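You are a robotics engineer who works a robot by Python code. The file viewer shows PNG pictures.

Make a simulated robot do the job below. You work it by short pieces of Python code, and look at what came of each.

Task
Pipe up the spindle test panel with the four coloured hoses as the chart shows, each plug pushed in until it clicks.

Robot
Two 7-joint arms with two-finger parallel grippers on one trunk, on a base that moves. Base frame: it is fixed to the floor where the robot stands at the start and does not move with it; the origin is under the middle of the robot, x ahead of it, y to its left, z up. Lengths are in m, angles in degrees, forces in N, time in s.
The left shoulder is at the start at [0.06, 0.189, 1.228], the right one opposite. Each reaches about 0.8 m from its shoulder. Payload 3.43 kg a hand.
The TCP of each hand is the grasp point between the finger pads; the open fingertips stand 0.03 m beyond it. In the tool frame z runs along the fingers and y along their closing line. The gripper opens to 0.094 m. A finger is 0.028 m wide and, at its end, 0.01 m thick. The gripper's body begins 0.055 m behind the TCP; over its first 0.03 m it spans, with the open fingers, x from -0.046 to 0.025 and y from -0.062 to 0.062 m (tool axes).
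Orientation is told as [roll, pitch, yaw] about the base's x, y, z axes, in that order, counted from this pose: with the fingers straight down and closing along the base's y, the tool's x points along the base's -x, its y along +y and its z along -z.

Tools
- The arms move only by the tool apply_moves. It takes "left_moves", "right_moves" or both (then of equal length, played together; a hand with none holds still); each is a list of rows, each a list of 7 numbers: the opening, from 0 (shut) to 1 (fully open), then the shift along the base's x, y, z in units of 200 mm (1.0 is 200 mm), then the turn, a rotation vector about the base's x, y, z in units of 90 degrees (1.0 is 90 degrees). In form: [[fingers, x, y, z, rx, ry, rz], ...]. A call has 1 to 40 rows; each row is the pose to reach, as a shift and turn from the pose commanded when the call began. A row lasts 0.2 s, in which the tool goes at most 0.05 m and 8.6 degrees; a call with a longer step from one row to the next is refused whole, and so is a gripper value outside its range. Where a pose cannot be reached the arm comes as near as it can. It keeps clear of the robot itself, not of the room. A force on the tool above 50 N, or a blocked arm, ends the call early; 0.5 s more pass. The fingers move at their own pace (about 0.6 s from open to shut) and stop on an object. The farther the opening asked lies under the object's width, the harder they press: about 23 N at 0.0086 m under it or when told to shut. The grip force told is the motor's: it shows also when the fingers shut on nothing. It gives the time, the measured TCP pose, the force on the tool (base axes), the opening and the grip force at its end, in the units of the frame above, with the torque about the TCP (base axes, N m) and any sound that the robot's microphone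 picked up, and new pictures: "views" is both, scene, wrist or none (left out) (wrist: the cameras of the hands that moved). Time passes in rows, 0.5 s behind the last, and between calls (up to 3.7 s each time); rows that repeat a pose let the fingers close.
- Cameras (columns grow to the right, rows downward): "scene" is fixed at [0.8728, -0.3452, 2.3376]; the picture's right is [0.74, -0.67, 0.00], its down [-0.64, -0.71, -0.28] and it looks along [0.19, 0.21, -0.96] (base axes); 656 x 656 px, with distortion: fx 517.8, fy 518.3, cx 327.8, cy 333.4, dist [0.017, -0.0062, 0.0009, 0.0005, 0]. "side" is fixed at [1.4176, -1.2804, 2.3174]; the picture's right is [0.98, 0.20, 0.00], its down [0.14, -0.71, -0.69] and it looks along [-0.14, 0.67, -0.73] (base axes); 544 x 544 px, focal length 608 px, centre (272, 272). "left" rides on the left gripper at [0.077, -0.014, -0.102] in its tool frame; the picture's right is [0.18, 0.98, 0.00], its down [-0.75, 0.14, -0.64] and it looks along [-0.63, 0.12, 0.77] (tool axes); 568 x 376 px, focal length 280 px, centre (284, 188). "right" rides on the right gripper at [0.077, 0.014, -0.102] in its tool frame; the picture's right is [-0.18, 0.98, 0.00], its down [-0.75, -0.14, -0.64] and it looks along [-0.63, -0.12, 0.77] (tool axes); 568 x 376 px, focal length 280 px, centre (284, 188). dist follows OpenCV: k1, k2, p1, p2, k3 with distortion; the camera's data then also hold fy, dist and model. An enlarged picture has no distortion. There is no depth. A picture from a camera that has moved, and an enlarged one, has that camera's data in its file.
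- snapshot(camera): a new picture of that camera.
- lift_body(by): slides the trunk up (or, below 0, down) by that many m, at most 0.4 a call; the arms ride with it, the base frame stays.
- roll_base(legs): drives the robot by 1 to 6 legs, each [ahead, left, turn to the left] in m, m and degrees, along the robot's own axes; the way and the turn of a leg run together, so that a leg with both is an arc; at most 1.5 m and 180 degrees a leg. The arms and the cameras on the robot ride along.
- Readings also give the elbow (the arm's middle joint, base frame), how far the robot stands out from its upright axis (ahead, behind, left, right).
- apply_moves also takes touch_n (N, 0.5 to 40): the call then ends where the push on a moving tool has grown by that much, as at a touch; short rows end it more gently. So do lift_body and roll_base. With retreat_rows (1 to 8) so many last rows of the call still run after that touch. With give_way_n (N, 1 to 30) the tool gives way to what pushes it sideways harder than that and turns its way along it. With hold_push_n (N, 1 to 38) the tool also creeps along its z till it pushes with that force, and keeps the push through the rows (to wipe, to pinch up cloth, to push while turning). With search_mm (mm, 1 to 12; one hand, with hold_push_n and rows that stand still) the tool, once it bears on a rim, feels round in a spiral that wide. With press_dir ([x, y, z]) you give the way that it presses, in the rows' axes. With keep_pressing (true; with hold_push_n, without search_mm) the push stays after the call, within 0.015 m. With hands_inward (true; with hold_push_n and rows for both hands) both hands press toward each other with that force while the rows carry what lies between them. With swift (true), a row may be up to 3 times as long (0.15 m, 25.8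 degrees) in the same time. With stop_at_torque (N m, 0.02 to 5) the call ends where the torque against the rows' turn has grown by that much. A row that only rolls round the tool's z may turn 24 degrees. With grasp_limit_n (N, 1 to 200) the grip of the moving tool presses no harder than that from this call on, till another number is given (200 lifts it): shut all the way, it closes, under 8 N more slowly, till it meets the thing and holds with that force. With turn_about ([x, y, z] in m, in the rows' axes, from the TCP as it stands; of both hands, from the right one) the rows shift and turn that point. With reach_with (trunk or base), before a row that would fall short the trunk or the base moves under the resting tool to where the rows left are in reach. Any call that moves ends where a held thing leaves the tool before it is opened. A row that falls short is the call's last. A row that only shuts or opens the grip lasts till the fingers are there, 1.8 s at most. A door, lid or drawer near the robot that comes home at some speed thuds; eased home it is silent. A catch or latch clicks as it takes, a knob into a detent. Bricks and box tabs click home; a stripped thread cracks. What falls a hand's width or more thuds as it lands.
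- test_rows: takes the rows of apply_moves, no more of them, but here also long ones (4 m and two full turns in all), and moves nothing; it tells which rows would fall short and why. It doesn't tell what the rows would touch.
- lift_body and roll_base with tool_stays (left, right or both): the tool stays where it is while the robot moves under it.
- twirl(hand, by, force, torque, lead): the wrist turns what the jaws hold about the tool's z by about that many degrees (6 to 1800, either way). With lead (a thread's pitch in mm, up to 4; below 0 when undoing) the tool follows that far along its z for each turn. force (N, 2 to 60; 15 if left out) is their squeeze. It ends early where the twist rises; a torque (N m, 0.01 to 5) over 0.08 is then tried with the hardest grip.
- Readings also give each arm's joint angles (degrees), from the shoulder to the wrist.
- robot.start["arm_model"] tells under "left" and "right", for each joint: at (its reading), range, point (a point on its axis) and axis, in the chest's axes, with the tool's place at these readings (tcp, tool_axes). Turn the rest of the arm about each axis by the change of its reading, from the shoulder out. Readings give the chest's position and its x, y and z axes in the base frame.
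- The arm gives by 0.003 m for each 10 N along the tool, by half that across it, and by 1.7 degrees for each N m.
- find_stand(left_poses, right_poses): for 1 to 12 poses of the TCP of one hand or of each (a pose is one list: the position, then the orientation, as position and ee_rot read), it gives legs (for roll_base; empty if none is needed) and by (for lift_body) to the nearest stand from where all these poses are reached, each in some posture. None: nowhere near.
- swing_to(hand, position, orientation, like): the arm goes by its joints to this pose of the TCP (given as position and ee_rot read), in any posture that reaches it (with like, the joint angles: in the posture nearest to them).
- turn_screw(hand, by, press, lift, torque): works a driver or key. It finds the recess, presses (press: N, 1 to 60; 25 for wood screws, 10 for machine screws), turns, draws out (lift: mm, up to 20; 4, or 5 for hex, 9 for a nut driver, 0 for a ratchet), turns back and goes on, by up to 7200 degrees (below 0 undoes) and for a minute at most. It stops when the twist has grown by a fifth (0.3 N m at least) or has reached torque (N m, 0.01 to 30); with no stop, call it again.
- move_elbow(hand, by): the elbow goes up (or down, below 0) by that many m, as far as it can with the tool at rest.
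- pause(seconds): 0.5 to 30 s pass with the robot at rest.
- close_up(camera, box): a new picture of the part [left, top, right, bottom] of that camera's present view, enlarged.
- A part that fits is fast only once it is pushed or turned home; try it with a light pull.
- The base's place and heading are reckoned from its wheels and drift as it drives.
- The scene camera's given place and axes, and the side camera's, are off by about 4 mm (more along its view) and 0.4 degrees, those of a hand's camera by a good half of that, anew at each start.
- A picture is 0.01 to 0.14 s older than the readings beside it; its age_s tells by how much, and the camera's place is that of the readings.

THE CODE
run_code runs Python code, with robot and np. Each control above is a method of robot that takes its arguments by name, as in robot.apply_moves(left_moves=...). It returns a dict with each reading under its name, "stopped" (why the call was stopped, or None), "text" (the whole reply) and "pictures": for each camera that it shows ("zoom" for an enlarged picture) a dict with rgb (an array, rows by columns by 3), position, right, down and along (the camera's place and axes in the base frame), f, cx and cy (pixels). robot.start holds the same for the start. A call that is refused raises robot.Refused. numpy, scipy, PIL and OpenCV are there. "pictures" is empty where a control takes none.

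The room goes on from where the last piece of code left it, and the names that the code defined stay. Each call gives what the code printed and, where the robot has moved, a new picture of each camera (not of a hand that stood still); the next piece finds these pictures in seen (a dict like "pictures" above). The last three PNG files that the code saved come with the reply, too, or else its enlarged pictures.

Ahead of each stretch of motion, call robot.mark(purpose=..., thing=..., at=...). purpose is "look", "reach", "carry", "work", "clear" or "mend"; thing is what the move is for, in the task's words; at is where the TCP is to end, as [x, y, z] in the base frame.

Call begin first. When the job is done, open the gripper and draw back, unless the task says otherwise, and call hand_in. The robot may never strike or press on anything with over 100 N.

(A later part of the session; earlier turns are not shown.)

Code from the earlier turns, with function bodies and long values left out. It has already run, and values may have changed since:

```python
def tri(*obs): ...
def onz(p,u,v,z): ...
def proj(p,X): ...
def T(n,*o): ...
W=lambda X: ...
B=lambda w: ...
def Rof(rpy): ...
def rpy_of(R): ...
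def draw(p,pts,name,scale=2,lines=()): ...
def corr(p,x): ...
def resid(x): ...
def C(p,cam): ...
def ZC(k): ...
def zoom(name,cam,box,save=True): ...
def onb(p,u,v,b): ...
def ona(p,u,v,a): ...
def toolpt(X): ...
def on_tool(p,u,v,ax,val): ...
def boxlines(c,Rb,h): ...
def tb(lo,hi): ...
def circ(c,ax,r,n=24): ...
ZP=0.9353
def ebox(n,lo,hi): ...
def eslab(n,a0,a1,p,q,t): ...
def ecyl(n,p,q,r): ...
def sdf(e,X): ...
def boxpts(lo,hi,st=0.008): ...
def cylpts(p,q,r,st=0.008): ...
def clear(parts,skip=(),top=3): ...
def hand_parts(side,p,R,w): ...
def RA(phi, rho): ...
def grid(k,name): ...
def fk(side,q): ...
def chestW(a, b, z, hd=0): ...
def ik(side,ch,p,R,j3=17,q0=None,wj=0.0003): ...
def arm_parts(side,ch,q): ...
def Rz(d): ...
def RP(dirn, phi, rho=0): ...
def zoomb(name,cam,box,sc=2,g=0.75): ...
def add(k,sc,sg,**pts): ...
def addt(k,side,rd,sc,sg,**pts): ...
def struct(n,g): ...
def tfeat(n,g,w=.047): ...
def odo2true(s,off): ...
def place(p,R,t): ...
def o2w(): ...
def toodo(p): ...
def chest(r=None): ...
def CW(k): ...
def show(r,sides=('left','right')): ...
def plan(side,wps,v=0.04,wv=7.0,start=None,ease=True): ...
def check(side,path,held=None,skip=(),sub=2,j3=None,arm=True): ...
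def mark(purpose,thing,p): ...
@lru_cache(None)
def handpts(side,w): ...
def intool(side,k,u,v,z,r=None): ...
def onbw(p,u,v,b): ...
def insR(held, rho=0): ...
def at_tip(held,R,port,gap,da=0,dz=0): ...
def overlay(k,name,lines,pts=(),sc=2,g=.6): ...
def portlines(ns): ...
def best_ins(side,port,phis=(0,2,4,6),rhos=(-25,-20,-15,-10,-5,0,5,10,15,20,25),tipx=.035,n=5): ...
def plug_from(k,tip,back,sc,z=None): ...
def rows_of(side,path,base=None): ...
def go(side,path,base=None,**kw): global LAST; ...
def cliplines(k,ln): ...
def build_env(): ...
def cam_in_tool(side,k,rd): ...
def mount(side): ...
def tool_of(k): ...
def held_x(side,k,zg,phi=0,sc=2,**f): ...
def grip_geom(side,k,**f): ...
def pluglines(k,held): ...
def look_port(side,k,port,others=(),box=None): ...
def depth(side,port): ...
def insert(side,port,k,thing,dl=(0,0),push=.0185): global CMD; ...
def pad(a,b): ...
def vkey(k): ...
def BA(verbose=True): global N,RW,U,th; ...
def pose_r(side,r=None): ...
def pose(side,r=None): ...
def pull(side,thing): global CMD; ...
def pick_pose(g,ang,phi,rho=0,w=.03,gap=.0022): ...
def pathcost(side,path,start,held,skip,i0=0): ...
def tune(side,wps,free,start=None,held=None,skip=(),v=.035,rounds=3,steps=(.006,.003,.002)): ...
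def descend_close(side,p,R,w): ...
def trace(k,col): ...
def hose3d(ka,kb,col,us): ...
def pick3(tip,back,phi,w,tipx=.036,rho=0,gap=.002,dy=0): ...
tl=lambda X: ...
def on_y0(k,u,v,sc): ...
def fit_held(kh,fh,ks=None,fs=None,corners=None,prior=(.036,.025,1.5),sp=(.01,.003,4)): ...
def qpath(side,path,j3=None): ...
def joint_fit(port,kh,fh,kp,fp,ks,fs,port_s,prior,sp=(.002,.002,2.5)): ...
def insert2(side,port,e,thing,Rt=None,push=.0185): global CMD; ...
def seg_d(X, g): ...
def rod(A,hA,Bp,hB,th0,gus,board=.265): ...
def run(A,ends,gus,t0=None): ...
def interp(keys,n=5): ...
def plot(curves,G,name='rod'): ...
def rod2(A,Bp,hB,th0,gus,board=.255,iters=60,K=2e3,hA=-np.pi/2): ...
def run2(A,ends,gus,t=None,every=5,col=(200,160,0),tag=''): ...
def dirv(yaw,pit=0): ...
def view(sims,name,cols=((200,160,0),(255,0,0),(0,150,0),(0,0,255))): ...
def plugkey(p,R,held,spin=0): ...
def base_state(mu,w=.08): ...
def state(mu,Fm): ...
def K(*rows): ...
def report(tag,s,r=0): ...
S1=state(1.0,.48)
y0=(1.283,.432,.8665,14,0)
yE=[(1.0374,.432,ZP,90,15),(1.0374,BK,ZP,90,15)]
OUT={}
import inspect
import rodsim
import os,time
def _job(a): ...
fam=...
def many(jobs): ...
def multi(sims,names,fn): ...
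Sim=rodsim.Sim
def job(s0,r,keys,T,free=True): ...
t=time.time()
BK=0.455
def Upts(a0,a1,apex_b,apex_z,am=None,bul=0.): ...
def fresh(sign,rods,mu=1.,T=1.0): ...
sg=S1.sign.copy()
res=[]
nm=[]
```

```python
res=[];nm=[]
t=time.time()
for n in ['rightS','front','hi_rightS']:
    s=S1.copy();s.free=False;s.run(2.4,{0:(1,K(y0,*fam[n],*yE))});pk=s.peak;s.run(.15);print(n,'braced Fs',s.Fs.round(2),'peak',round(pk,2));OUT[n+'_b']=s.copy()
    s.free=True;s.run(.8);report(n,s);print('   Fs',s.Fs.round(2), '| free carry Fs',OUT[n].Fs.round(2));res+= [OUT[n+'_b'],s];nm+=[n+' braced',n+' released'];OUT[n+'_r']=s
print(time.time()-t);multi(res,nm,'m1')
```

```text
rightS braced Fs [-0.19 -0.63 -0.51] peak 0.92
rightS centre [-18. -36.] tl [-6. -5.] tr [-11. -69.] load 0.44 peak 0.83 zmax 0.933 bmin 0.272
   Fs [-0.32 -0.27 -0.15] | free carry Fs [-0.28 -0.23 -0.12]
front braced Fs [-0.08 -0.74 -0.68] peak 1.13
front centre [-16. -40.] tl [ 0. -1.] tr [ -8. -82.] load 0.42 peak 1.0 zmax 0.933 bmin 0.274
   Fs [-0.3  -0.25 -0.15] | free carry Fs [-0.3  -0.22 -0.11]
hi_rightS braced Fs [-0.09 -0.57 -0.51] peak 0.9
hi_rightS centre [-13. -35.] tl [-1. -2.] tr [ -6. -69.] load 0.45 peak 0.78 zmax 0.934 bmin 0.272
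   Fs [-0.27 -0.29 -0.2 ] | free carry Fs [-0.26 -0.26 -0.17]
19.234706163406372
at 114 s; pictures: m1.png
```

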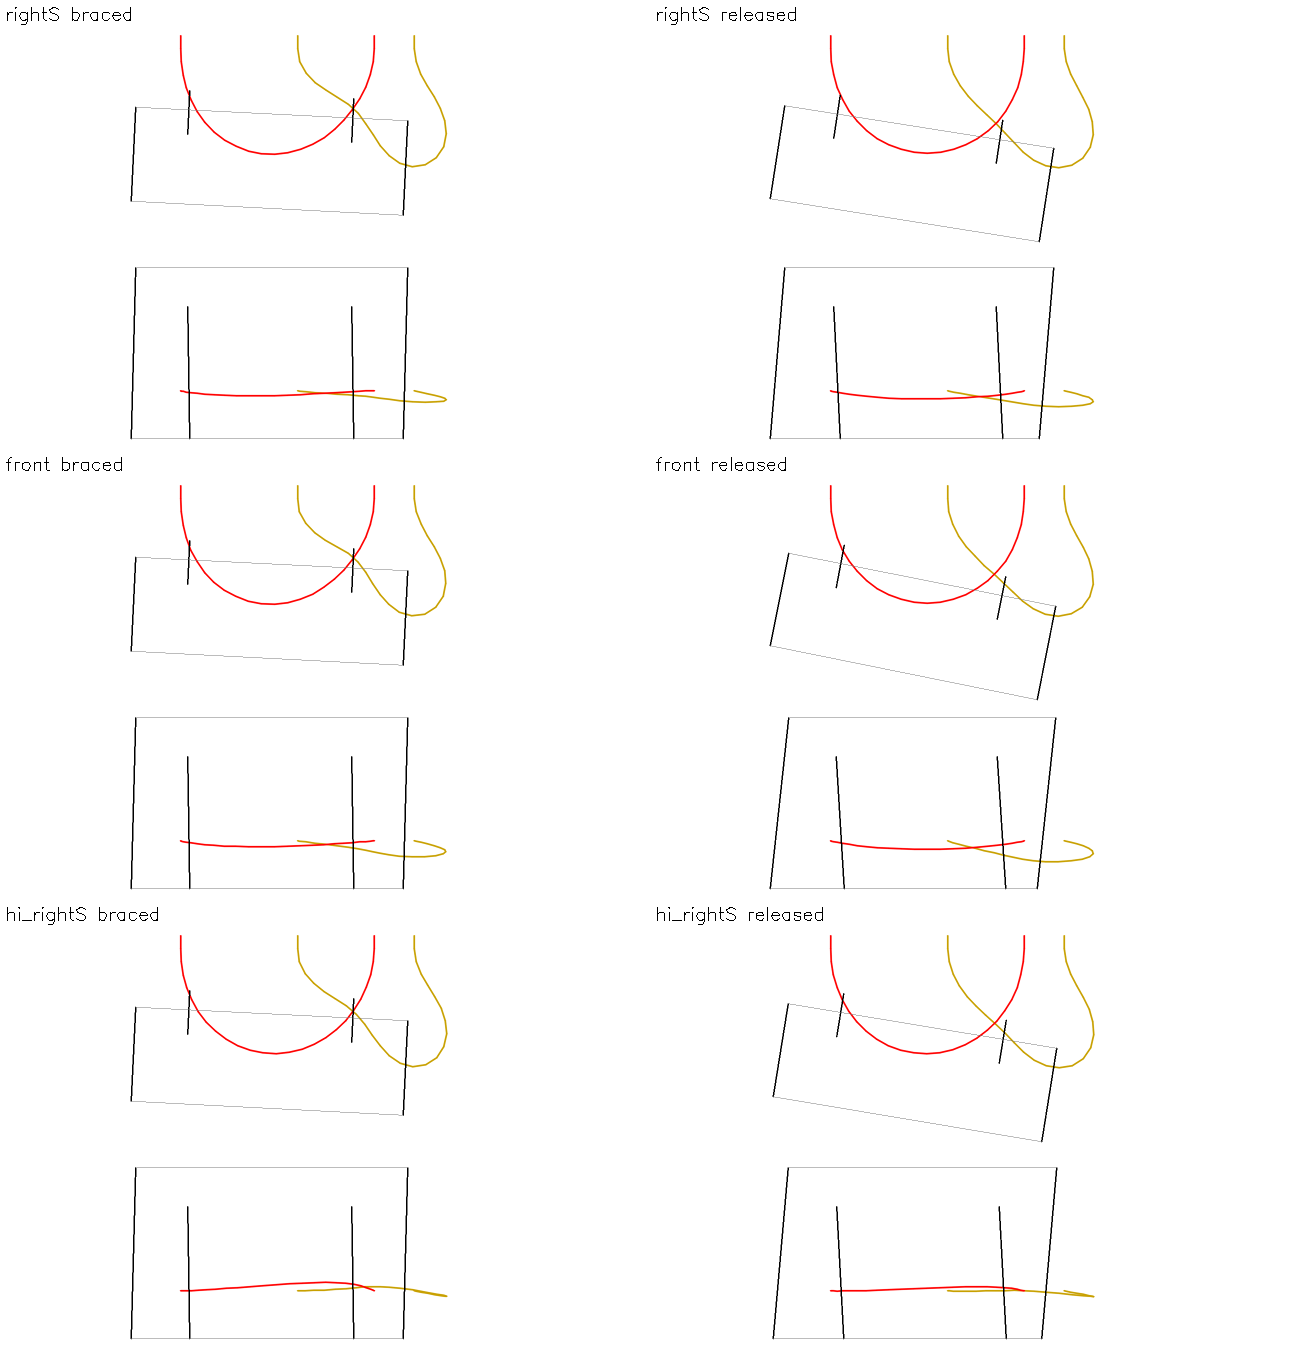

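```python
Y=OUT['higher'].copy();Y.run(.1);report('Y',Y);print(Y.Fs.round(2))
G0=Y.copy();G0.free=False
print(G0.add([[.796,BK,ZP],[.83,.415,.95],[.93,.41,.955],[1.05,.42,.945],[1.13,.43,.91],[1.225,.44,.875]],[0,-1,0],dirv(8,12)));G0.run(.6);G0.free=True
g0=(1.225,.44,.875,8,0,12);gE=[(.508,.432,ZP,90,20),(.508,.455,ZP,90,20)]
gf={'over':[(1.18,.44,1.02,15,0,5),(1.0,.45,1.22,35,0),(.75,.45,1.25,70,0),(.56,.44,1.15,90,10),(.51,.43,1.02,90,20)],
    'over_far':[(1.18,.44,1.02,15,0,5),(1.0,.45,1.25,45,0),(.75,.46,1.30,90,0),(.52,.45,1.2,120,10),(.48,.43,1.02,110,20)]}
res=[];nm=[];t=time.time()
for n,v in gf.items():
    for gj in(1,0):
        s=G0.copy();s.gj=gj;s=job(s,2,K(g0,*v,*gE),3.2);report(n+str(gj),s,2);print('   ',s.Fs.round(2),np.degrees(s.Th).round());res.append(s);nm.append(n+str(gj));OUT['g_'+n+str(gj)]=s
print(time.time()-t);multi(res,nm,'m1')
```

```text
Y centre [-13. -34.] tl [ 0. -0.] tr [ -6. -70.] load 0.42 peak 0.63 zmax 0.966 bmin 0.273
[-0.23 -0.29 -0.19]
0.4715979919216103
over1 centre [-18. -39.] tl [-5. -7.] tr [-11. -73.] load 0.32 peak 0.59 zmax 1.019 bmin 0.329
    [-0.25 -0.2   0.04] [ 10. -23. 330.]
over0 centre [-31. -47.] tl [-23. -24.] tr [-25. -70.] load 0.36 peak 0.6 zmax 1.012 bmin 0.321
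    [-0.23 -0.19  0.2 ] [ 17. -23. 362.]
over_far1 centre [-13. -35.] tl [-0. -1.] tr [ -6. -70.] load 0.41 peak 0.53 zmax 1.022 bmin 0.332
    [-0.25 -0.31 -0.08] [  7. -23. 327.]
over_far0 centre [-16. -39.] tl [-5. -8.] tr [-10. -72.] load 0.4 peak 0.56 zmax 1.024 bmin 0.327
    [-0.26 -0.3   0.08] [ 11. -23. 362.]
28.439664840698242
at 114 s; pictures: m1.png
```

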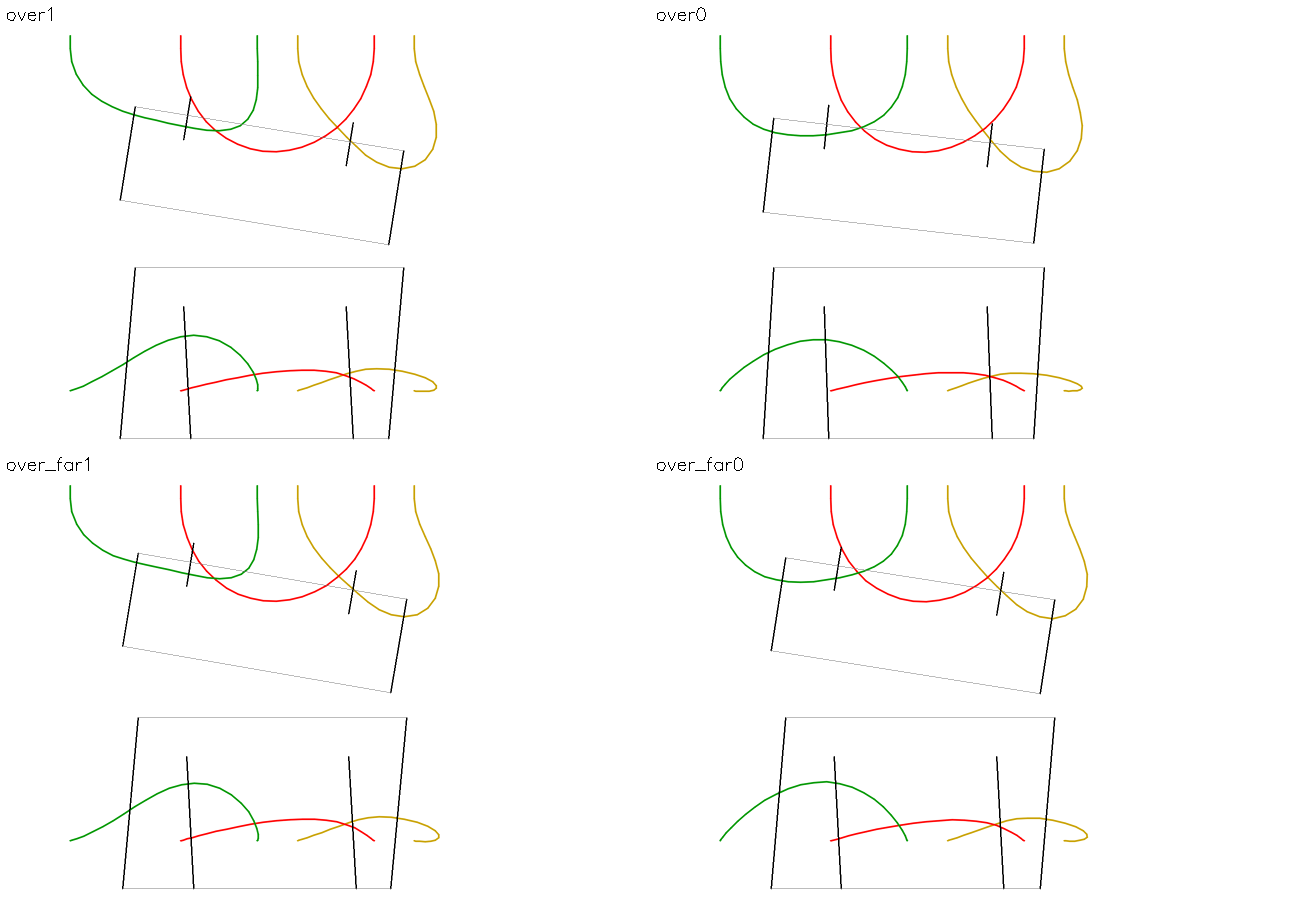

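```python
from scipy.interpolate import PchipInterpolator
from rodsim import GE,C0,NB,NS,LH,RH
DS=LH/NS;ZBs=.8585
def cr0(a,b):return np.stack([a[1]*b[2]-a[2]*b[1],a[2]*b[0]-a[0]*b[2],a[0]*b[1]-a[1]*b[0]])
def d0(a,b):return a[0]*b[0]+a[1]*b[1]+a[2]*b[2]
def ss0(p,d,q,e):
    r=p-q;a=d0(d,d);ee=d0(e,e);f=d0(e,r);c=d0(d,r);b=d0(d,e)
    s=np.clip((b*f-c*ee)/(a*ee-b*b+1e-14),0,1);t=np.clip((b*s+f)/ee,0,1);s=np.clip((b*t-c)/a,0,1)
    return s,t,r+s*d-t*e
class BSim:
    # arrays: (3,B,R,N)
    def __init__(s,s0,B,mu=None,Fmax=None,gj=None,w=None):
        s.B=B;s.s0=s0;s.X=np.repeat(s0.X.transpose(2,0,1)[:,None],B,1).copy();s.V=np.zeros_like(s.X);s.R=s.X.shape[2]
        f=lambda v,d:np.ones(B)*(d if v is None else v)
        s.mu=f(mu,s0.mu);s.Fmax=f(Fmax,s0.Fmax);s.gj=f(gj,s0.gj);s.w=f(w,s0.w);s.EI=s0.EI
        s.Th=np.tile(s0.Th,(B,1));s.sign=np.tile(s0.sign[:,None],(1,B));s.Fs=np.zeros((3,B));s.free=np.ones(B)
        s.fz=np.zeros_like(s.X);s.fb=np.zeros_like(s.X);s.fe=np.zeros((3,B,s.R,4));s.pairs=[(r,q) for r in range(s.R) for q in range(r+1,s.R)];s.fh=np.zeros((3,B,max(1,len(s.pairs))));s.peak=np.zeros(B)
    def fr(s,f,n,N,v,k,dt):
        f=f-k*dt*v;f=f-n*d0(f,n);m=np.sqrt(d0(f,f))+1e-12;mu=s.mu.reshape((-1,)+(1,)*(N.ndim-1));return f*np.minimum(1,mu*N/m)
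    def run(s,T,r=None,keysets=None,dt=4e-4):
        m=1.5e-3;n=int(T/dt);X=s.X;V=s.V;B=s.B;R=s.R;bi=np.arange(B)
        if r is not None:
            ys=[]
            for keys in keysets:
                Y=np.array([np.r_[k[0],k[1],k[2]] for k in keys]);u=np.r_[0,np.cumsum(np.linalg.norm(np.diff(Y[:,:3],axis=0),axis=1)+.06*np.linalg.norm(np.diff(Y[:,3:],axis=0),axis=1)+1e-4)]
                y=PchipInterpolator(u,Y)(np.linspace(0,u[-1],n+1));y[:,3:6]/=np.linalg.norm(y[:,3:6],axis=1)[:,None];ys.append(y)
            ys=np.array(ys).transpose(1,2,0).copy()
        kk=np.full(NS+1,s.EI/DS);kk[0]*=2;kk[-1]*=2;G=np.array(GE)-C0;ez=np.array([0,0,1.]).reshape(3,1,1,1)
        Bi,Ri,Ji=np.meshgrid(bi,np.arange(R),np.arange(4),indexing='ij')
        for it in range(n):
            e=X[...,1:]-X[...,:-1];L=np.sqrt(d0(e,e));t=e/L;dV=V[...,1:]-V[...,:-1]
            g=(5000*np.clip(L-DS,-.002,.002)+.6*d0(dV,t))*t
            t0=t[...,:-1];t1=t[...,1:];c=d0(t0,t1);kb=cr0(t0,t1)*(1/DS/(1+c));k=kk*(2/DS)/(1+c)
            g[...,:-1]-=k*(t1-c*t0);g[...,1:]-=k*(t0-c*t1)
            dm=np.zeros_like(e);dm[...,:-1]=kb;dm[...,1:]+=kb;g+=(s.gj[:,None]*s.EI/LH*s.Th)[...,None]*dm
            F=np.zeros_like(X);F[...,:-1]=g;F[...,1:]-=g;F[2]-=(s.w*DS)[:,None,None]
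            N=300*np.maximum(ZBs+RH-X[2],0)
            if N.any():s.fz=s.fr(s.fz,ez,N,V,100,dt);F+=s.fz;F[2]+=N
            cs,sn=np.cos(s.sign[2]),np.sin(s.sign[2]);cx=C0[0]+s.sign[0];cy=C0[1]+s.sign[1]
            dx=X[0]-cx[:,None,None];dy=X[1]-cy[:,None,None];c3=cs[:,None,None];s3=sn[:,None,None]
            xl=dx*c3+dy*s3+C0[0];yl=-dx*s3+dy*c3+C0[1];d=(yl-.229)*NB[1]+(X[2]-.86)*NB[2]
            N=300*np.maximum(RH-d,0)*((xl>.613)&(xl<1.032)&(X[2]<1.123)&(d>-.01));W=np.zeros((3,B))
            if N.any():
                nb=np.stack([-sn*NB[1],cs*NB[1],np.full(B,NB[2])])[...,None,None];s.fb=s.fr(s.fb,nb,N,V,100,dt);Fb=s.fb+N*nb;F+=Fb
                W[0]-=Fb[0].sum((1,2));W[1]-=Fb[1].sum((1,2));W[2]-=(dx*Fb[1]-dy*Fb[0]).sum((1,2))
            F[1]-=300*np.maximum(X[1]-.508,0)*((X[2]>.905)&(X[0]<1.07))
            P=X[...,1:-2];D=e[...,1:-1]
            E=np.stack([G[None,...,0]*c3-G[None,...,1]*s3+cx[:,None,None],G[None,...,0]*s3+G[None,...,1]*c3+cy[:,None,None],np.broadcast_to(G[None,...,2],(B,4,2))])
            E0=E[...,0][:,:,None];ED=(E[...,1]-E[...,0])[:,:,None]
            if it%12==0:
                _,_,dv=ss0(P[:,:,:,None],D[:,:,:,None],E0[...,None],ED[...,None]);I=d0(dv,dv).argmin(-1)
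                HI=[]
                for (a_,b_) in s.pairs:
                    M=P+D/2;q=M[:,:,a_,:,None]-M[:,:,b_,None,:];ij=d0(q,q).reshape(B,-1).argmin(1);i0,j0=ij//NS,ij%NS
                    ii=np.clip(i0[:,None]+np.repeat([-1,0,1],3),0,NS-1);jj=np.clip(j0[:,None]+np.tile([-1,0,1],3),0,NS-1)
                    _,_,dv=ss0(P[:,bi[:,None],a_,ii],D[:,bi[:,None],a_,ii],P[:,bi[:,None],b_,jj],D[:,bi[:,None],b_,jj]);kx=d0(dv,dv).argmin(1);HI.append((ii[bi,kx],jj[bi,kx]))
            p=P[:,Bi,Ri,I];dd=D[:,Bi,Ri,I];a,_,dv=ss0(p,dd,E0,ED);dl=np.sqrt(d0(dv,dv));N=800*np.maximum(.005-dl,0);nn=dv/dl
            s.fe=s.fr(s.fe,nn,N,V[:,Bi,Ri,I+1]*(1-a)+V[:,Bi,Ri,I+2]*a,200,dt);f=s.fe+N*nn
            mk=N>0;b_,r_,i_=Bi[mk],Ri[mk],I[mk];F[:,b_,r_,i_+1]+=(f*(1-a))[:,mk];F[:,b_,r_,i_+2]+=(f*a)[:,mk]
            x=p+a*dd;W[0]-=f[0].sum((1,2));W[1]-=f[1].sum((1,2));W[2]-=((x[0]-cx[:,None,None])*f[1]-(x[1]-cy[:,None,None])*f[0]).sum((1,2))
            for h,((a_,b_),(i,j)) in enumerate(zip(s.pairs,HI)):
                a,b,dv=ss0(P[:,bi,a_,i],D[:,bi,a_,i],P[:,bi,b_,j],D[:,bi,b_,j]);dl=np.sqrt(d0(dv,dv));N=600*np.maximum(2*RH-dl,0)
                if not N.any():s.fh[:,:,h]=0;continue
                nn=dv/dl;v=V[:,bi,a_,i+1]*(1-a)+V[:,bi,a_,i+2]*a-V[:,bi,b_,j+1]*(1-b)-V[:,bi,b_,j+2]*b
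                s.fh[:,:,h]=s.fr(s.fh[:,:,h],nn,N,v,200,dt);f=s.fh[:,:,h]+N*nn
                F[:,bi,a_,i+1]+=f*(1-a);F[:,bi,a_,i+2]+=f*a;F[:,bi,b_,j+1]-=f*(1-b);F[:,bi,b_,j+2]-=f*b
            W[2]/=.135;s.Fs+=.01*(W-s.Fs);u=np.sqrt(d0(s.Fs,s.Fs))+1e-9;s.peak=np.maximum(s.peak,u)
            st=s.Fs/u*np.clip((u-s.Fmax)*1.5,0,.15)*dt*s.free;st[2]/=.135;s.sign+=st
            V+=dt*(F/m-6*V);V[...,:2]=0;V[...,-2:]=0
            if r is not None:
                y=ys[it+1];V[:,:,r,-2]=(y[:3]-X[:,:,r,-2])/dt;V[:,:,r,-1]=(y[:3]+DS*y[3:6]-X[:,:,r,-1])/dt;s.Th[:,r]+=y[6]-ys[it,6]
            s.Th+=dt*d0(dm,V[...,1:]-V[...,:-1]).sum(-1);X+=dt*V
        return s
    def get(s,i):
        o=s.s0.copy();o.X=s.X[:,i].transpose(1,2,0).copy();o.V=o.X*0;o.Th=s.Th[i].copy();o.sign=s.sign[:,i].copy();o.Fs=s.Fs[:,i].copy();o.peak=s.peak[i];o.ft={};o.fp={};o.mu=s.mu[i];o.Fmax=s.Fmax[i];o.gj=s.gj[i];return o
fam['higher']=[(1.24,.45,1.0,20,0),(1.12,.48,1.22,30,0),(1.04,.47,1.24,70,0),(1.05,.445,1.06,90,15)]
fam['hi_far_right']=[(1.24,.45,1.0,20,0),(1.12,.48,1.22,30,0),(1.02,.47,1.28,70,0),(1.12,.47,1.17,90,0),(1.12,.45,1.02,90,15)]
names=['higher','hi_left','hi_pitchdown','hi_far_right','rightS']
t=time.time();bs=BSim(S1,10);bs.free[5:]=0;bs.run(2.6,0,[K(y0,*fam[n],*yE) for n in names*2]);print(bs.Fs.T.round(2));bs.free[:]=1;bs.run(.6);print(time.time()-t)
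for i in range(10):report(names[i%5]+('_b' if i>4 else ''),bs.get(i))
multi([bs.get(i) for i in(0,5,1,6,3,8)],['higher','b','hi_left','b','far_right','b'],'m1')
```

```text
[[-0.19 -0.36 -0.31]
 [-0.18 -0.35 -0.3 ]
 [-0.17 -0.37 -0.3 ]
 [-0.16 -0.38 -0.33]
 [-0.33 -0.3  -0.18]
 [-0.17 -0.69 -0.59]
 [-0.25 -0.56 -0.43]
 [-0.05 -0.72 -0.69]
 [-0.24 -0.72 -0.6 ]
 [-0.21 -0.69 -0.56]]
9.130273342132568
higher centre [-14. -38.] tl [3. 2.] tr [ -6. -80.] load 0.41 peak 0.61 zmax 0.953 bmin 0.271
hi_left centre [-12. -40.] tl [4. 1.] tr [ -4. -83.] load 0.42 peak 0.72 zmax 0.957 bmin 0.272
hi_pitchdown centre [-13. -41.] tl [5. 3.] tr [ -5. -89.] load 0.33 peak 0.61 zmax 0.96 bmin 0.271
hi_far_right centre [-12. -33.] tl [ 0. -1.] tr [ -5. -66.] load 0.44 peak 0.54 zmax 0.965 bmin 0.273
rightS centre [-24. -40.] tl [-10.  -6.] tr [-17. -76.] load 0.39 peak 0.57 zmax 0.933 bmin 0.27
higher_b centre [-13. -29.] tl [-4. -4.] tr [ -7. -55.] load 0.46 peak 1.49 zmax 0.943 bmin 0.272
hi_left_b centre [-13. -26.] tl [-6. -6.] tr [ -8. -47.] load 0.47 peak 1.38 zmax 0.951 bmin 0.272
hi_pitchdown_b centre [ -9. -26.] tl [-1. -3.] tr [ -4. -49.] load 0.43 peak 1.12 zmax 0.965 bmin 0.277
hi_far_right_b centre [-11. -27.] tl [-4. -4.] tr [ -6. -50.] load 0.44 peak 0.97 zmax 0.961 bmin 0.275
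rightS_b centre [-19. -35.] tl [-7. -5.] tr [-12. -67.] load 0.44 peak 0.92 zmax 0.933 bmin 0.272
at 114 s; pictures: m1.png
```

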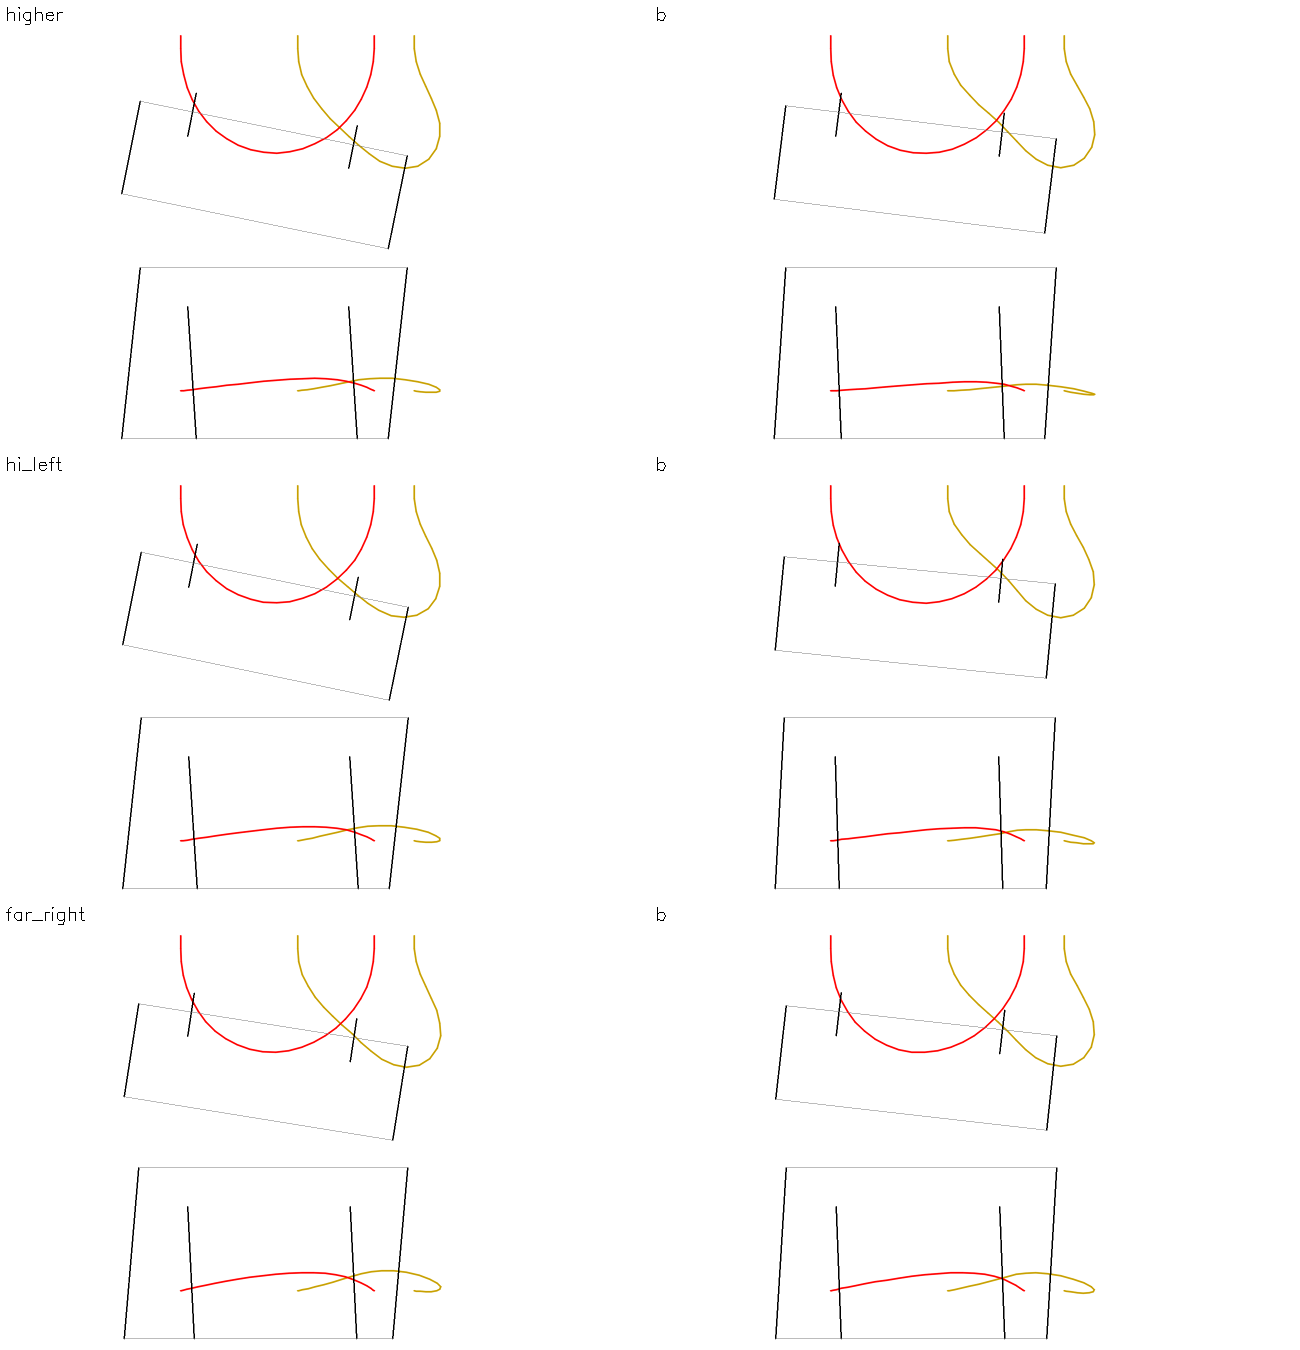

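```python
rng=np.random.default_rng(1)
# 4 keys: a,b,z,yaw,spin,pitch
lo=np.array([[1.10,.40,.95,0,-20,-20],[.9,.42,1.0,0,-30,-30],[.85,.42,1.0,20,-30,-30],[1.0,.42,.95,60,-10,-25]]);hi=np.array([[1.3,.49,1.2,90,20,20],[1.25,.49,1.35,140,30,30],[1.2,.49,1.35,150,30,30],[1.18,.47,1.12,140,30,25]])
def feas(x):
    x=np.clip(x,lo,hi)
    for k in x:
        v=k[:3]-np.array([.858,.43,.94]);L=np.linalg.norm(v)
        if L>.425:k[:3]=np.array([.858,.43,.94])+v*.425/L
        if k[0]<1.08 and k[2]<1.2:k[1]=min(k[1],.46)
    return x
def evalY(xs,mu=None,free=1):
    b=BSim(S1,len(xs),mu=mu);b.free[:]=free;b.run(2.6,0,[K(y0,*map(tuple,x),*yE) for x in xs]);b.free[:]=1;b.run(.4 if free else .6)
    c=np.hypot(b.sign[0],b.sign[1])*1000+.3*np.abs(b.sign[2])*210;return np.nan_to_num(c,nan=999),b
POP=[]
t=time.time()
for it in range(2):
    xs=[feas(rng.uniform(lo,hi)) for _ in range(64)];c,b=evalY(xs);POP+=[(c[i],xs[i],b.get(i)) for i in range(len(xs))];print(time.time()-t,np.sort(c)[[0,3,10,32,-1]].round(1))
POP.sort(key=lambda x:x[0])
for c,x,s in POP[:6]:report(str(round(c,1)),s);print(np.c_[x[:,:3].round(2),x[:,3:].round()].tolist())
multi([p[2] for p in POP[:4]],list('0123'),'m1')
```

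```text
20.423452377319336 [32.2 34.5 43.7 55.8 76.3]
41.14351940155029 [27.3 42.9 46.9 55.  88.4]
27.3 centre [ -8. -21.] tl [-3. -4.] tr [ -4. -38.] load 0.33 peak 0.54 zmax 1.048 bmin 0.314
[[1.24, 0.46, 1.12, 70.0, -17.0, 14.0], [0.91, 0.46, 1.15, 18.0, 4.0, -23.0], [0.87, 0.47, 1.31, 77.0, 18.0, 27.0], [1.13, 0.44, 1.11, 80.0, -0.0, 8.0]]
30.3 centre [ -9. -23.] tl [-3. -6.] tr [ -5. -41.] load 0.41 peak 0.55 zmax 1.031 bmin 0.297
[[1.16, 0.47, 1.09, 30.0, 1.0, -2.0], [1.09, 0.44, 1.13, 64.0, -25.0, -29.0], [1.06, 0.43, 1.28, 23.0, -17.0, 8.0], [1.02, 0.44, 1.0, 81.0, -1.0, 24.0]]
32.2 centre [-11. -24.] tl [-4. -6.] tr [ -6. -43.] load 0.42 peak 0.52 zmax 1.028 bmin 0.296
[[1.19, 0.42, 1.04, 89.0, 18.0, -17.0], [1.01, 0.46, 1.01, 5.0, -27.0, 22.0], [0.97, 0.44, 1.28, 61.0, 14.0, -8.0], [1.05, 0.44, 0.98, 66.0, 25.0, 18.0]]
33.2 centre [ -9. -25.] tl [-1. -4.] tr [ -4. -47.] load 0.44 peak 0.53 zmax 0.979 bmin 0.279
[[1.18, 0.47, 1.05, 33.0, -15.0, 15.0], [1.02, 0.46, 1.18, 140.0, -15.0, 3.0], [1.12, 0.43, 1.28, 93.0, -24.0, 28.0], [1.07, 0.44, 1.08, 137.0, -0.0, -18.0]]
33.2 centre [-19. -24.] tl [-17. -16.] tr [-17. -32.] load 0.34 peak 1.23 zmax 1.047 bmin 0.314
[[1.26, 0.46, 1.07, 25.0, -14.0, 19.0], [1.08, 0.43, 1.22, 109.0, 7.0, 25.0], [0.86, 0.46, 1.16, 28.0, 8.0, 21.0], [1.11, 0.43, 1.09, 101.0, 10.0, 13.0]]
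34.5 centre [-10. -26.] tl [-3. -5.] tr [ -5. -48.] load 0.43 peak 0.56 zmax 0.977 bmin 0.277
[[1.22, 0.41, 1.16, 61.0, -18.0, 13.0], [1.24, 0.48, 1.0, 66.0, 5.0, 23.0], [1.03, 0.43, 1.33, 144.0, -1.0, -27.0], [1.15, 0.46, 1.12, 61.0, 7.0, -11.0]]
at 114 s; pictures: m1.png
```

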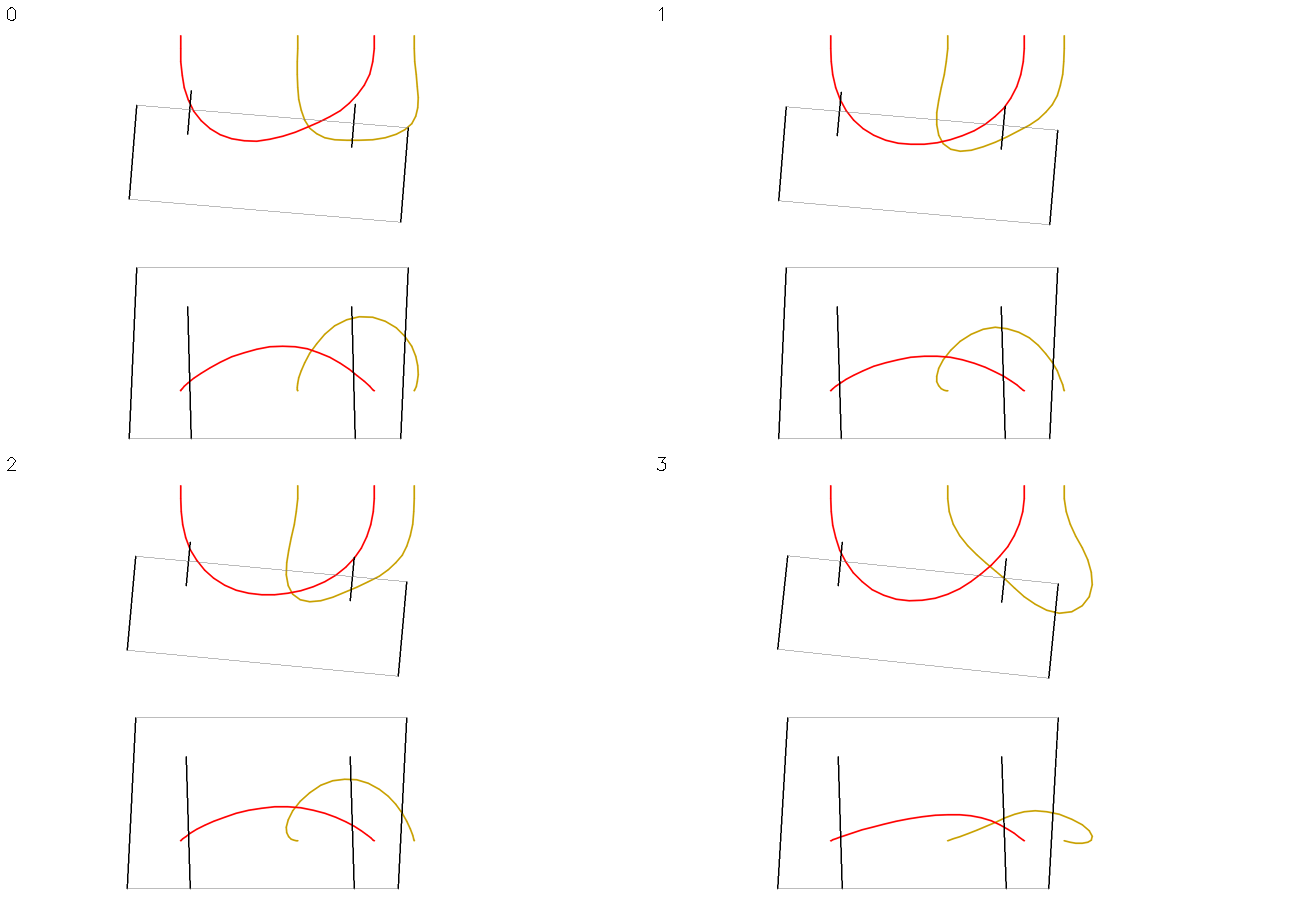

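```python
lo=np.array([[1.10,.42,.98,-10,-10,-10],[.88,.42,1.1,-15,-20,-15],[.9,.42,1.1,0,-20,-15],[1.02,.43,.98,50,0,-10]]);hi=np.array([[1.27,.485,1.2,40,10,10],[1.12,.485,1.3,60,20,15],[1.15,.485,1.3,110,20,15],[1.14,.46,1.12,110,25,10]])
VAR=[(1,.48,1,.08),(.6,.48,1,.08),(1,.36,0,.08),(.7,.40,0,.15)]
def plen(x,a=y0,e=yE):
    Yk=np.r_[[np.r_[a,0][:6]],x,[np.r_[e[0],0]]];return np.linalg.norm(np.diff(Yk[:,:3],axis=0),axis=1).sum()+.002*np.abs(np.diff(Yk[:,3:],axis=0)).sum()
def evalYr(xs):
    nv=len(VAR);v=np.tile(np.array(VAR),(len(xs),1));b=BSim(S1,len(v),mu=v[:,0],Fmax=v[:,1],gj=v[:,2],w=v[:,3])
    b.run(2.6,0,[K(y0,*map(tuple,x),*yE) for x in xs for _ in range(nv)]);b.run(.4)
    c=np.nan_to_num(np.hypot(b.sign[0],b.sign[1])*1000+.3*np.abs(b.sign[2])*210,nan=999).reshape(-1,nv)
    return c.mean(1)+8*np.array([plen(x) for x in xs]),c,b
seeds=[np.array(v,float) for v in([[1.2,.46,1.08,15,0,0],[1.0,.47,1.25,10,0,0],[1.03,.46,1.25,50,0,0],[1.06,.44,1.03,85,15,0]],[[1.2,.46,1.08,15,0,0],[.92,.47,1.22,10,0,0],[.95,.46,1.28,60,0,0],[1.1,.44,1.08,85,15,0]])]
POP=[]
def gen(xs):
    global POP
    f,c,b=evalYr(xs);POP+=[(f[i],xs[i],c[i],[b.get(i*len(VAR)+j) for j in range(len(VAR))]) for i in range(len(xs))];POP.sort(key=lambda x:x[0]);POP=POP[:30];print(round(time.time()-t),np.sort(f)[[0,3,10,-1]].round(1))
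def mut(sig,n=32,top=6):
    out=[]
    for _ in range(n):
        i,j=rng.integers(0,min(top,len(POP)),2);u=rng.uniform(-.1,.6);out.append(feas(POP[i][1]*(1-u)+POP[j][1]*u+rng.normal(size=lo.shape)*(hi-lo)*sig))
    return out
t=time.time()
gen([feas(s) for s in seeds]+[feas(seeds[i%2]+rng.normal(size=lo.shape)*(hi-lo)*.22) for i in range(30)]);gen(mut(.15))
for f,x,c,ss in POP[:5]:print(round(f,1),c.round(),np.c_[x[:,:3].round(2),x[:,3:].round()].tolist())
multi(POP[0][3],list('0123'),'m1')
```

```text
30 [37.3 43.5 49.5 70.6]
58 [35.5 38.2 43.6 70.7]
35.5 [22. 22. 29. 25.] [[1.23, 0.45, 1.1, 28.0, -8.0, -1.0], [0.95, 0.48, 1.25, 5.0, -14.0, 3.0], [0.99, 0.46, 1.24, 54.0, -7.0, -2.0], [1.1, 0.44, 1.03, 103.0, 15.0, -1.0]]
36.6 [28. 21. 28. 25.] [[1.19, 0.46, 1.12, 7.0, 4.0, 0.0], [0.91, 0.48, 1.23, -5.0, -0.0, -3.0], [0.96, 0.46, 1.27, 76.0, -10.0, 1.0], [1.1, 0.44, 1.03, 76.0, 13.0, 5.0]]
37.3 [22. 23. 30. 30.] [[1.22, 0.47, 1.1, -7.0, 2.0, 5.0], [1.0, 0.46, 1.18, -1.0, -6.0, -11.0], [0.91, 0.48, 1.23, 15.0, -2.0, -3.0], [1.12, 0.44, 1.07, 74.0, 10.0, 2.0]]
37.4 [24. 24. 31. 28.] [[1.19, 0.45, 1.08, -2.0, 7.0, 8.0], [0.92, 0.47, 1.22, -1.0, -5.0, -2.0], [0.92, 0.47, 1.26, 61.0, -3.0, 0.0], [1.11, 0.44, 1.07, 76.0, 10.0, 1.0]]
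38.2 [24. 24. 33. 28.] [[1.19, 0.46, 1.08, 27.0, 2.0, -1.0], [0.97, 0.47, 1.25, 12.0, -4.0, -4.0], [0.92, 0.46, 1.3, 27.0, -1.0, 3.0], [1.09, 0.44, 1.06, 95.0, 9.0, -3.0]]
at 114 s; pictures: m1.png
```

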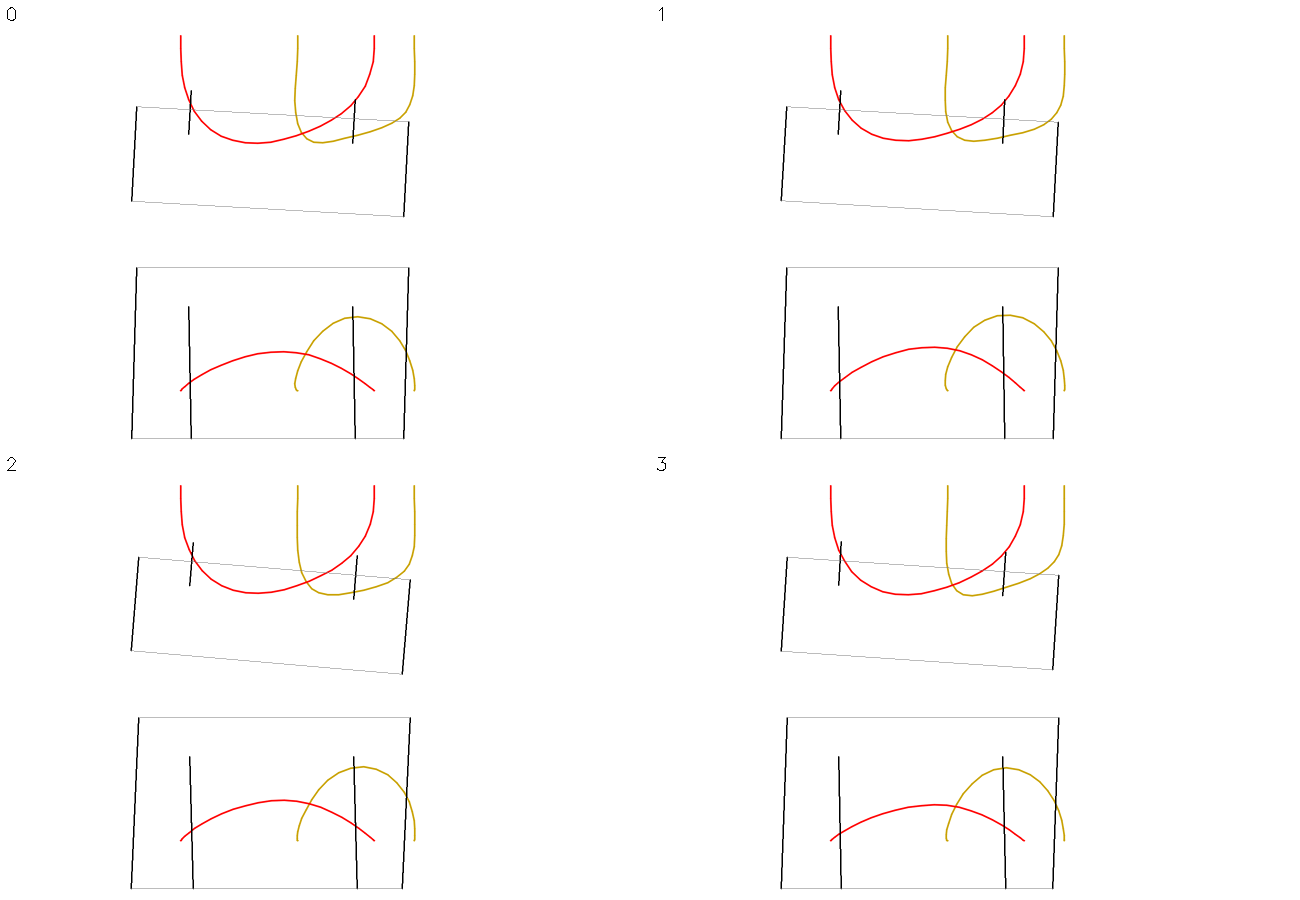

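```python
POPY=POP;loY,hiY=lo.copy(),hi.copy()
G1=S1.copy();G1.free=False
print(G1.add([[.796,BK,ZP],[.83,.42,.94],[.93,.41,.945],[1.05,.42,.925],[1.13,.435,.90],[1.225,.455,.872]],[0,-1,0],dirv(8,10)));G1.run(.6);G1.free=True
g0=(1.225,.455,.872,8,0,10)
loG=np.array([[1.05,.42,.98,0,-10,-10],[.7,.42,1.15,0,-20,-15],[.5,.42,1.1,50,-20,-15],[.46,.42,.98,70,10,-10]]);hiG=np.array([[1.2,.48,1.2,40,10,10],[1.05,.48,1.3,110,25,15],[.8,.47,1.3,140,25,15],[.56,.45,1.12,130,28,10]])
def feasG(x):
    x=np.clip(x,loG,hiG)
    for k in x:
        v=k[:3]-np.array([.796,.43,.94]);L=np.linalg.norm(v)
        if L>.42:k[:3]=np.array([.796,.43,.94])+v*.42/L
        if k[2]<1.2:k[1]=min(k[1],.46)
    return x
def evalGr(xs,S0):
    nv=len(VAR);v=np.tile(np.array(VAR),(len(xs),1));b=BSim(S0,len(v),mu=v[:,0],Fmax=v[:,1],gj=v[:,2],w=v[:,3])
    b.run(2.8,2,[K(g0,*map(tuple,x),*gE) for x in xs for _ in range(nv)]);b.run(.4)
    c=np.nan_to_num(np.hypot(b.sign[0],b.sign[1])*1000+30*np.abs(b.Fs[1]),nan=999).reshape(-1,nv)
    return c.mean(1)+8*np.array([plen(x,g0,gE) for x in xs]),c,b
sg_=[np.array(v,float) for v in([[1.18,.44,1.02,15,0,5],[1.0,.45,1.25,45,0,0],[.75,.46,1.30,90,0,0],[.5,.44,1.1,110,15,0]],[[1.15,.45,1.08,20,0,5],[.9,.46,1.26,60,0,0],[.58,.45,1.22,110,10,0],[.49,.43,1.03,105,20,0]])]
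POPG=[]
def genG(xs,S0=G1):
    global POPG
    f,c,b=evalGr(xs,S0);POPG+=[(f[i],xs[i],c[i],[b.get(i*len(VAR)+j) for j in range(len(VAR))]) for i in range(len(xs))];POPG.sort(key=lambda x:x[0]);POPG=POPG[:30];print(round(time.time()-t),np.sort(f)[[0,3,10,-1]].round(1))
t=time.time()
genG([feasG(s) for s in sg_]+[feasG(sg_[i%2]+rng.normal(size=lo.shape)*(hiG-loG)*.2) for i in range(26)])
for f,x,c,ss in POPG[:5]:print(round(f,1),c.round(),np.c_[x[:,:3].round(2),x[:,3:].round()].tolist())
for s in POPG[0][3]:report('',s,2);print(s.Fs.round(2))
multi(POPG[0][3],list('0123'),'m1')
```

```text
0.4626429873527284
36 [36.4 37.2 38.5 45. ]
36.4 [23. 24. 26. 26.] [[1.15, 0.45, 1.08, 20.0, 0.0, 5.0], [0.9, 0.46, 1.26, 60.0, 0.0, 0.0], [0.58, 0.45, 1.22, 110.0, 10.0, 0.0], [0.49, 0.43, 1.03, 105.0, 20.0, 0.0]]
36.9 [23. 23. 28. 26.] [[1.18, 0.45, 1.04, 10.0, -4.0, 5.0], [0.98, 0.45, 1.21, 44.0, -9.0, 2.0], [0.76, 0.46, 1.23, 108.0, -9.0, -4.0], [0.5, 0.44, 1.08, 102.0, 10.0, 4.0]]
37.2 [23. 23. 27. 27.] [[1.2, 0.42, 1.01, 9.0, 4.0, 5.0], [0.96, 0.46, 1.27, 67.0, 10.0, 5.0], [0.72, 0.46, 1.3, 97.0, 3.0, 1.0], [0.49, 0.44, 1.07, 99.0, 18.0, -1.0]]
37.2 [23. 23. 27. 28.] [[1.18, 0.44, 1.02, 15.0, 0.0, 5.0], [1.0, 0.45, 1.25, 45.0, 0.0, 0.0], [0.75, 0.46, 1.3, 90.0, 0.0, 0.0], [0.5, 0.44, 1.1, 110.0, 15.0, 0.0]]
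37.4 [23. 23. 26. 27.] [[1.2, 0.46, 1.06, 17.0, -4.0, 6.0], [0.85, 0.44, 1.28, 92.0, -15.0, 6.0], [0.59, 0.44, 1.19, 106.0, 25.0, 1.0], [0.52, 0.43, 1.06, 115.0, 18.0, -2.0]]
 centre [ -8. -17.] tl [-4. -7.] tr [ -5. -26.] load 0.18 peak 0.42 zmax 1.023 bmin 0.334
[ 0.05 -0.17 -0.04]
 centre [ -8. -17.] tl [-4. -7.] tr [ -5. -26.] load 0.19 peak 0.42 zmax 1.023 bmin 0.334
[ 0.06 -0.18 -0.03]
 centre [ -8. -17.] tl [-4. -8.] tr [ -5. -27.] load 0.24 peak 0.43 zmax 1.029 bmin 0.332
[ 0.04 -0.23  0.08]
 centre [ -7. -17.] tl [-4. -7.] tr [ -5. -27.] load 0.27 peak 0.41 zmax 1.029 bmin 0.333
[ 0.03 -0.26  0.07]
at 114 s; pictures: m1.png
```

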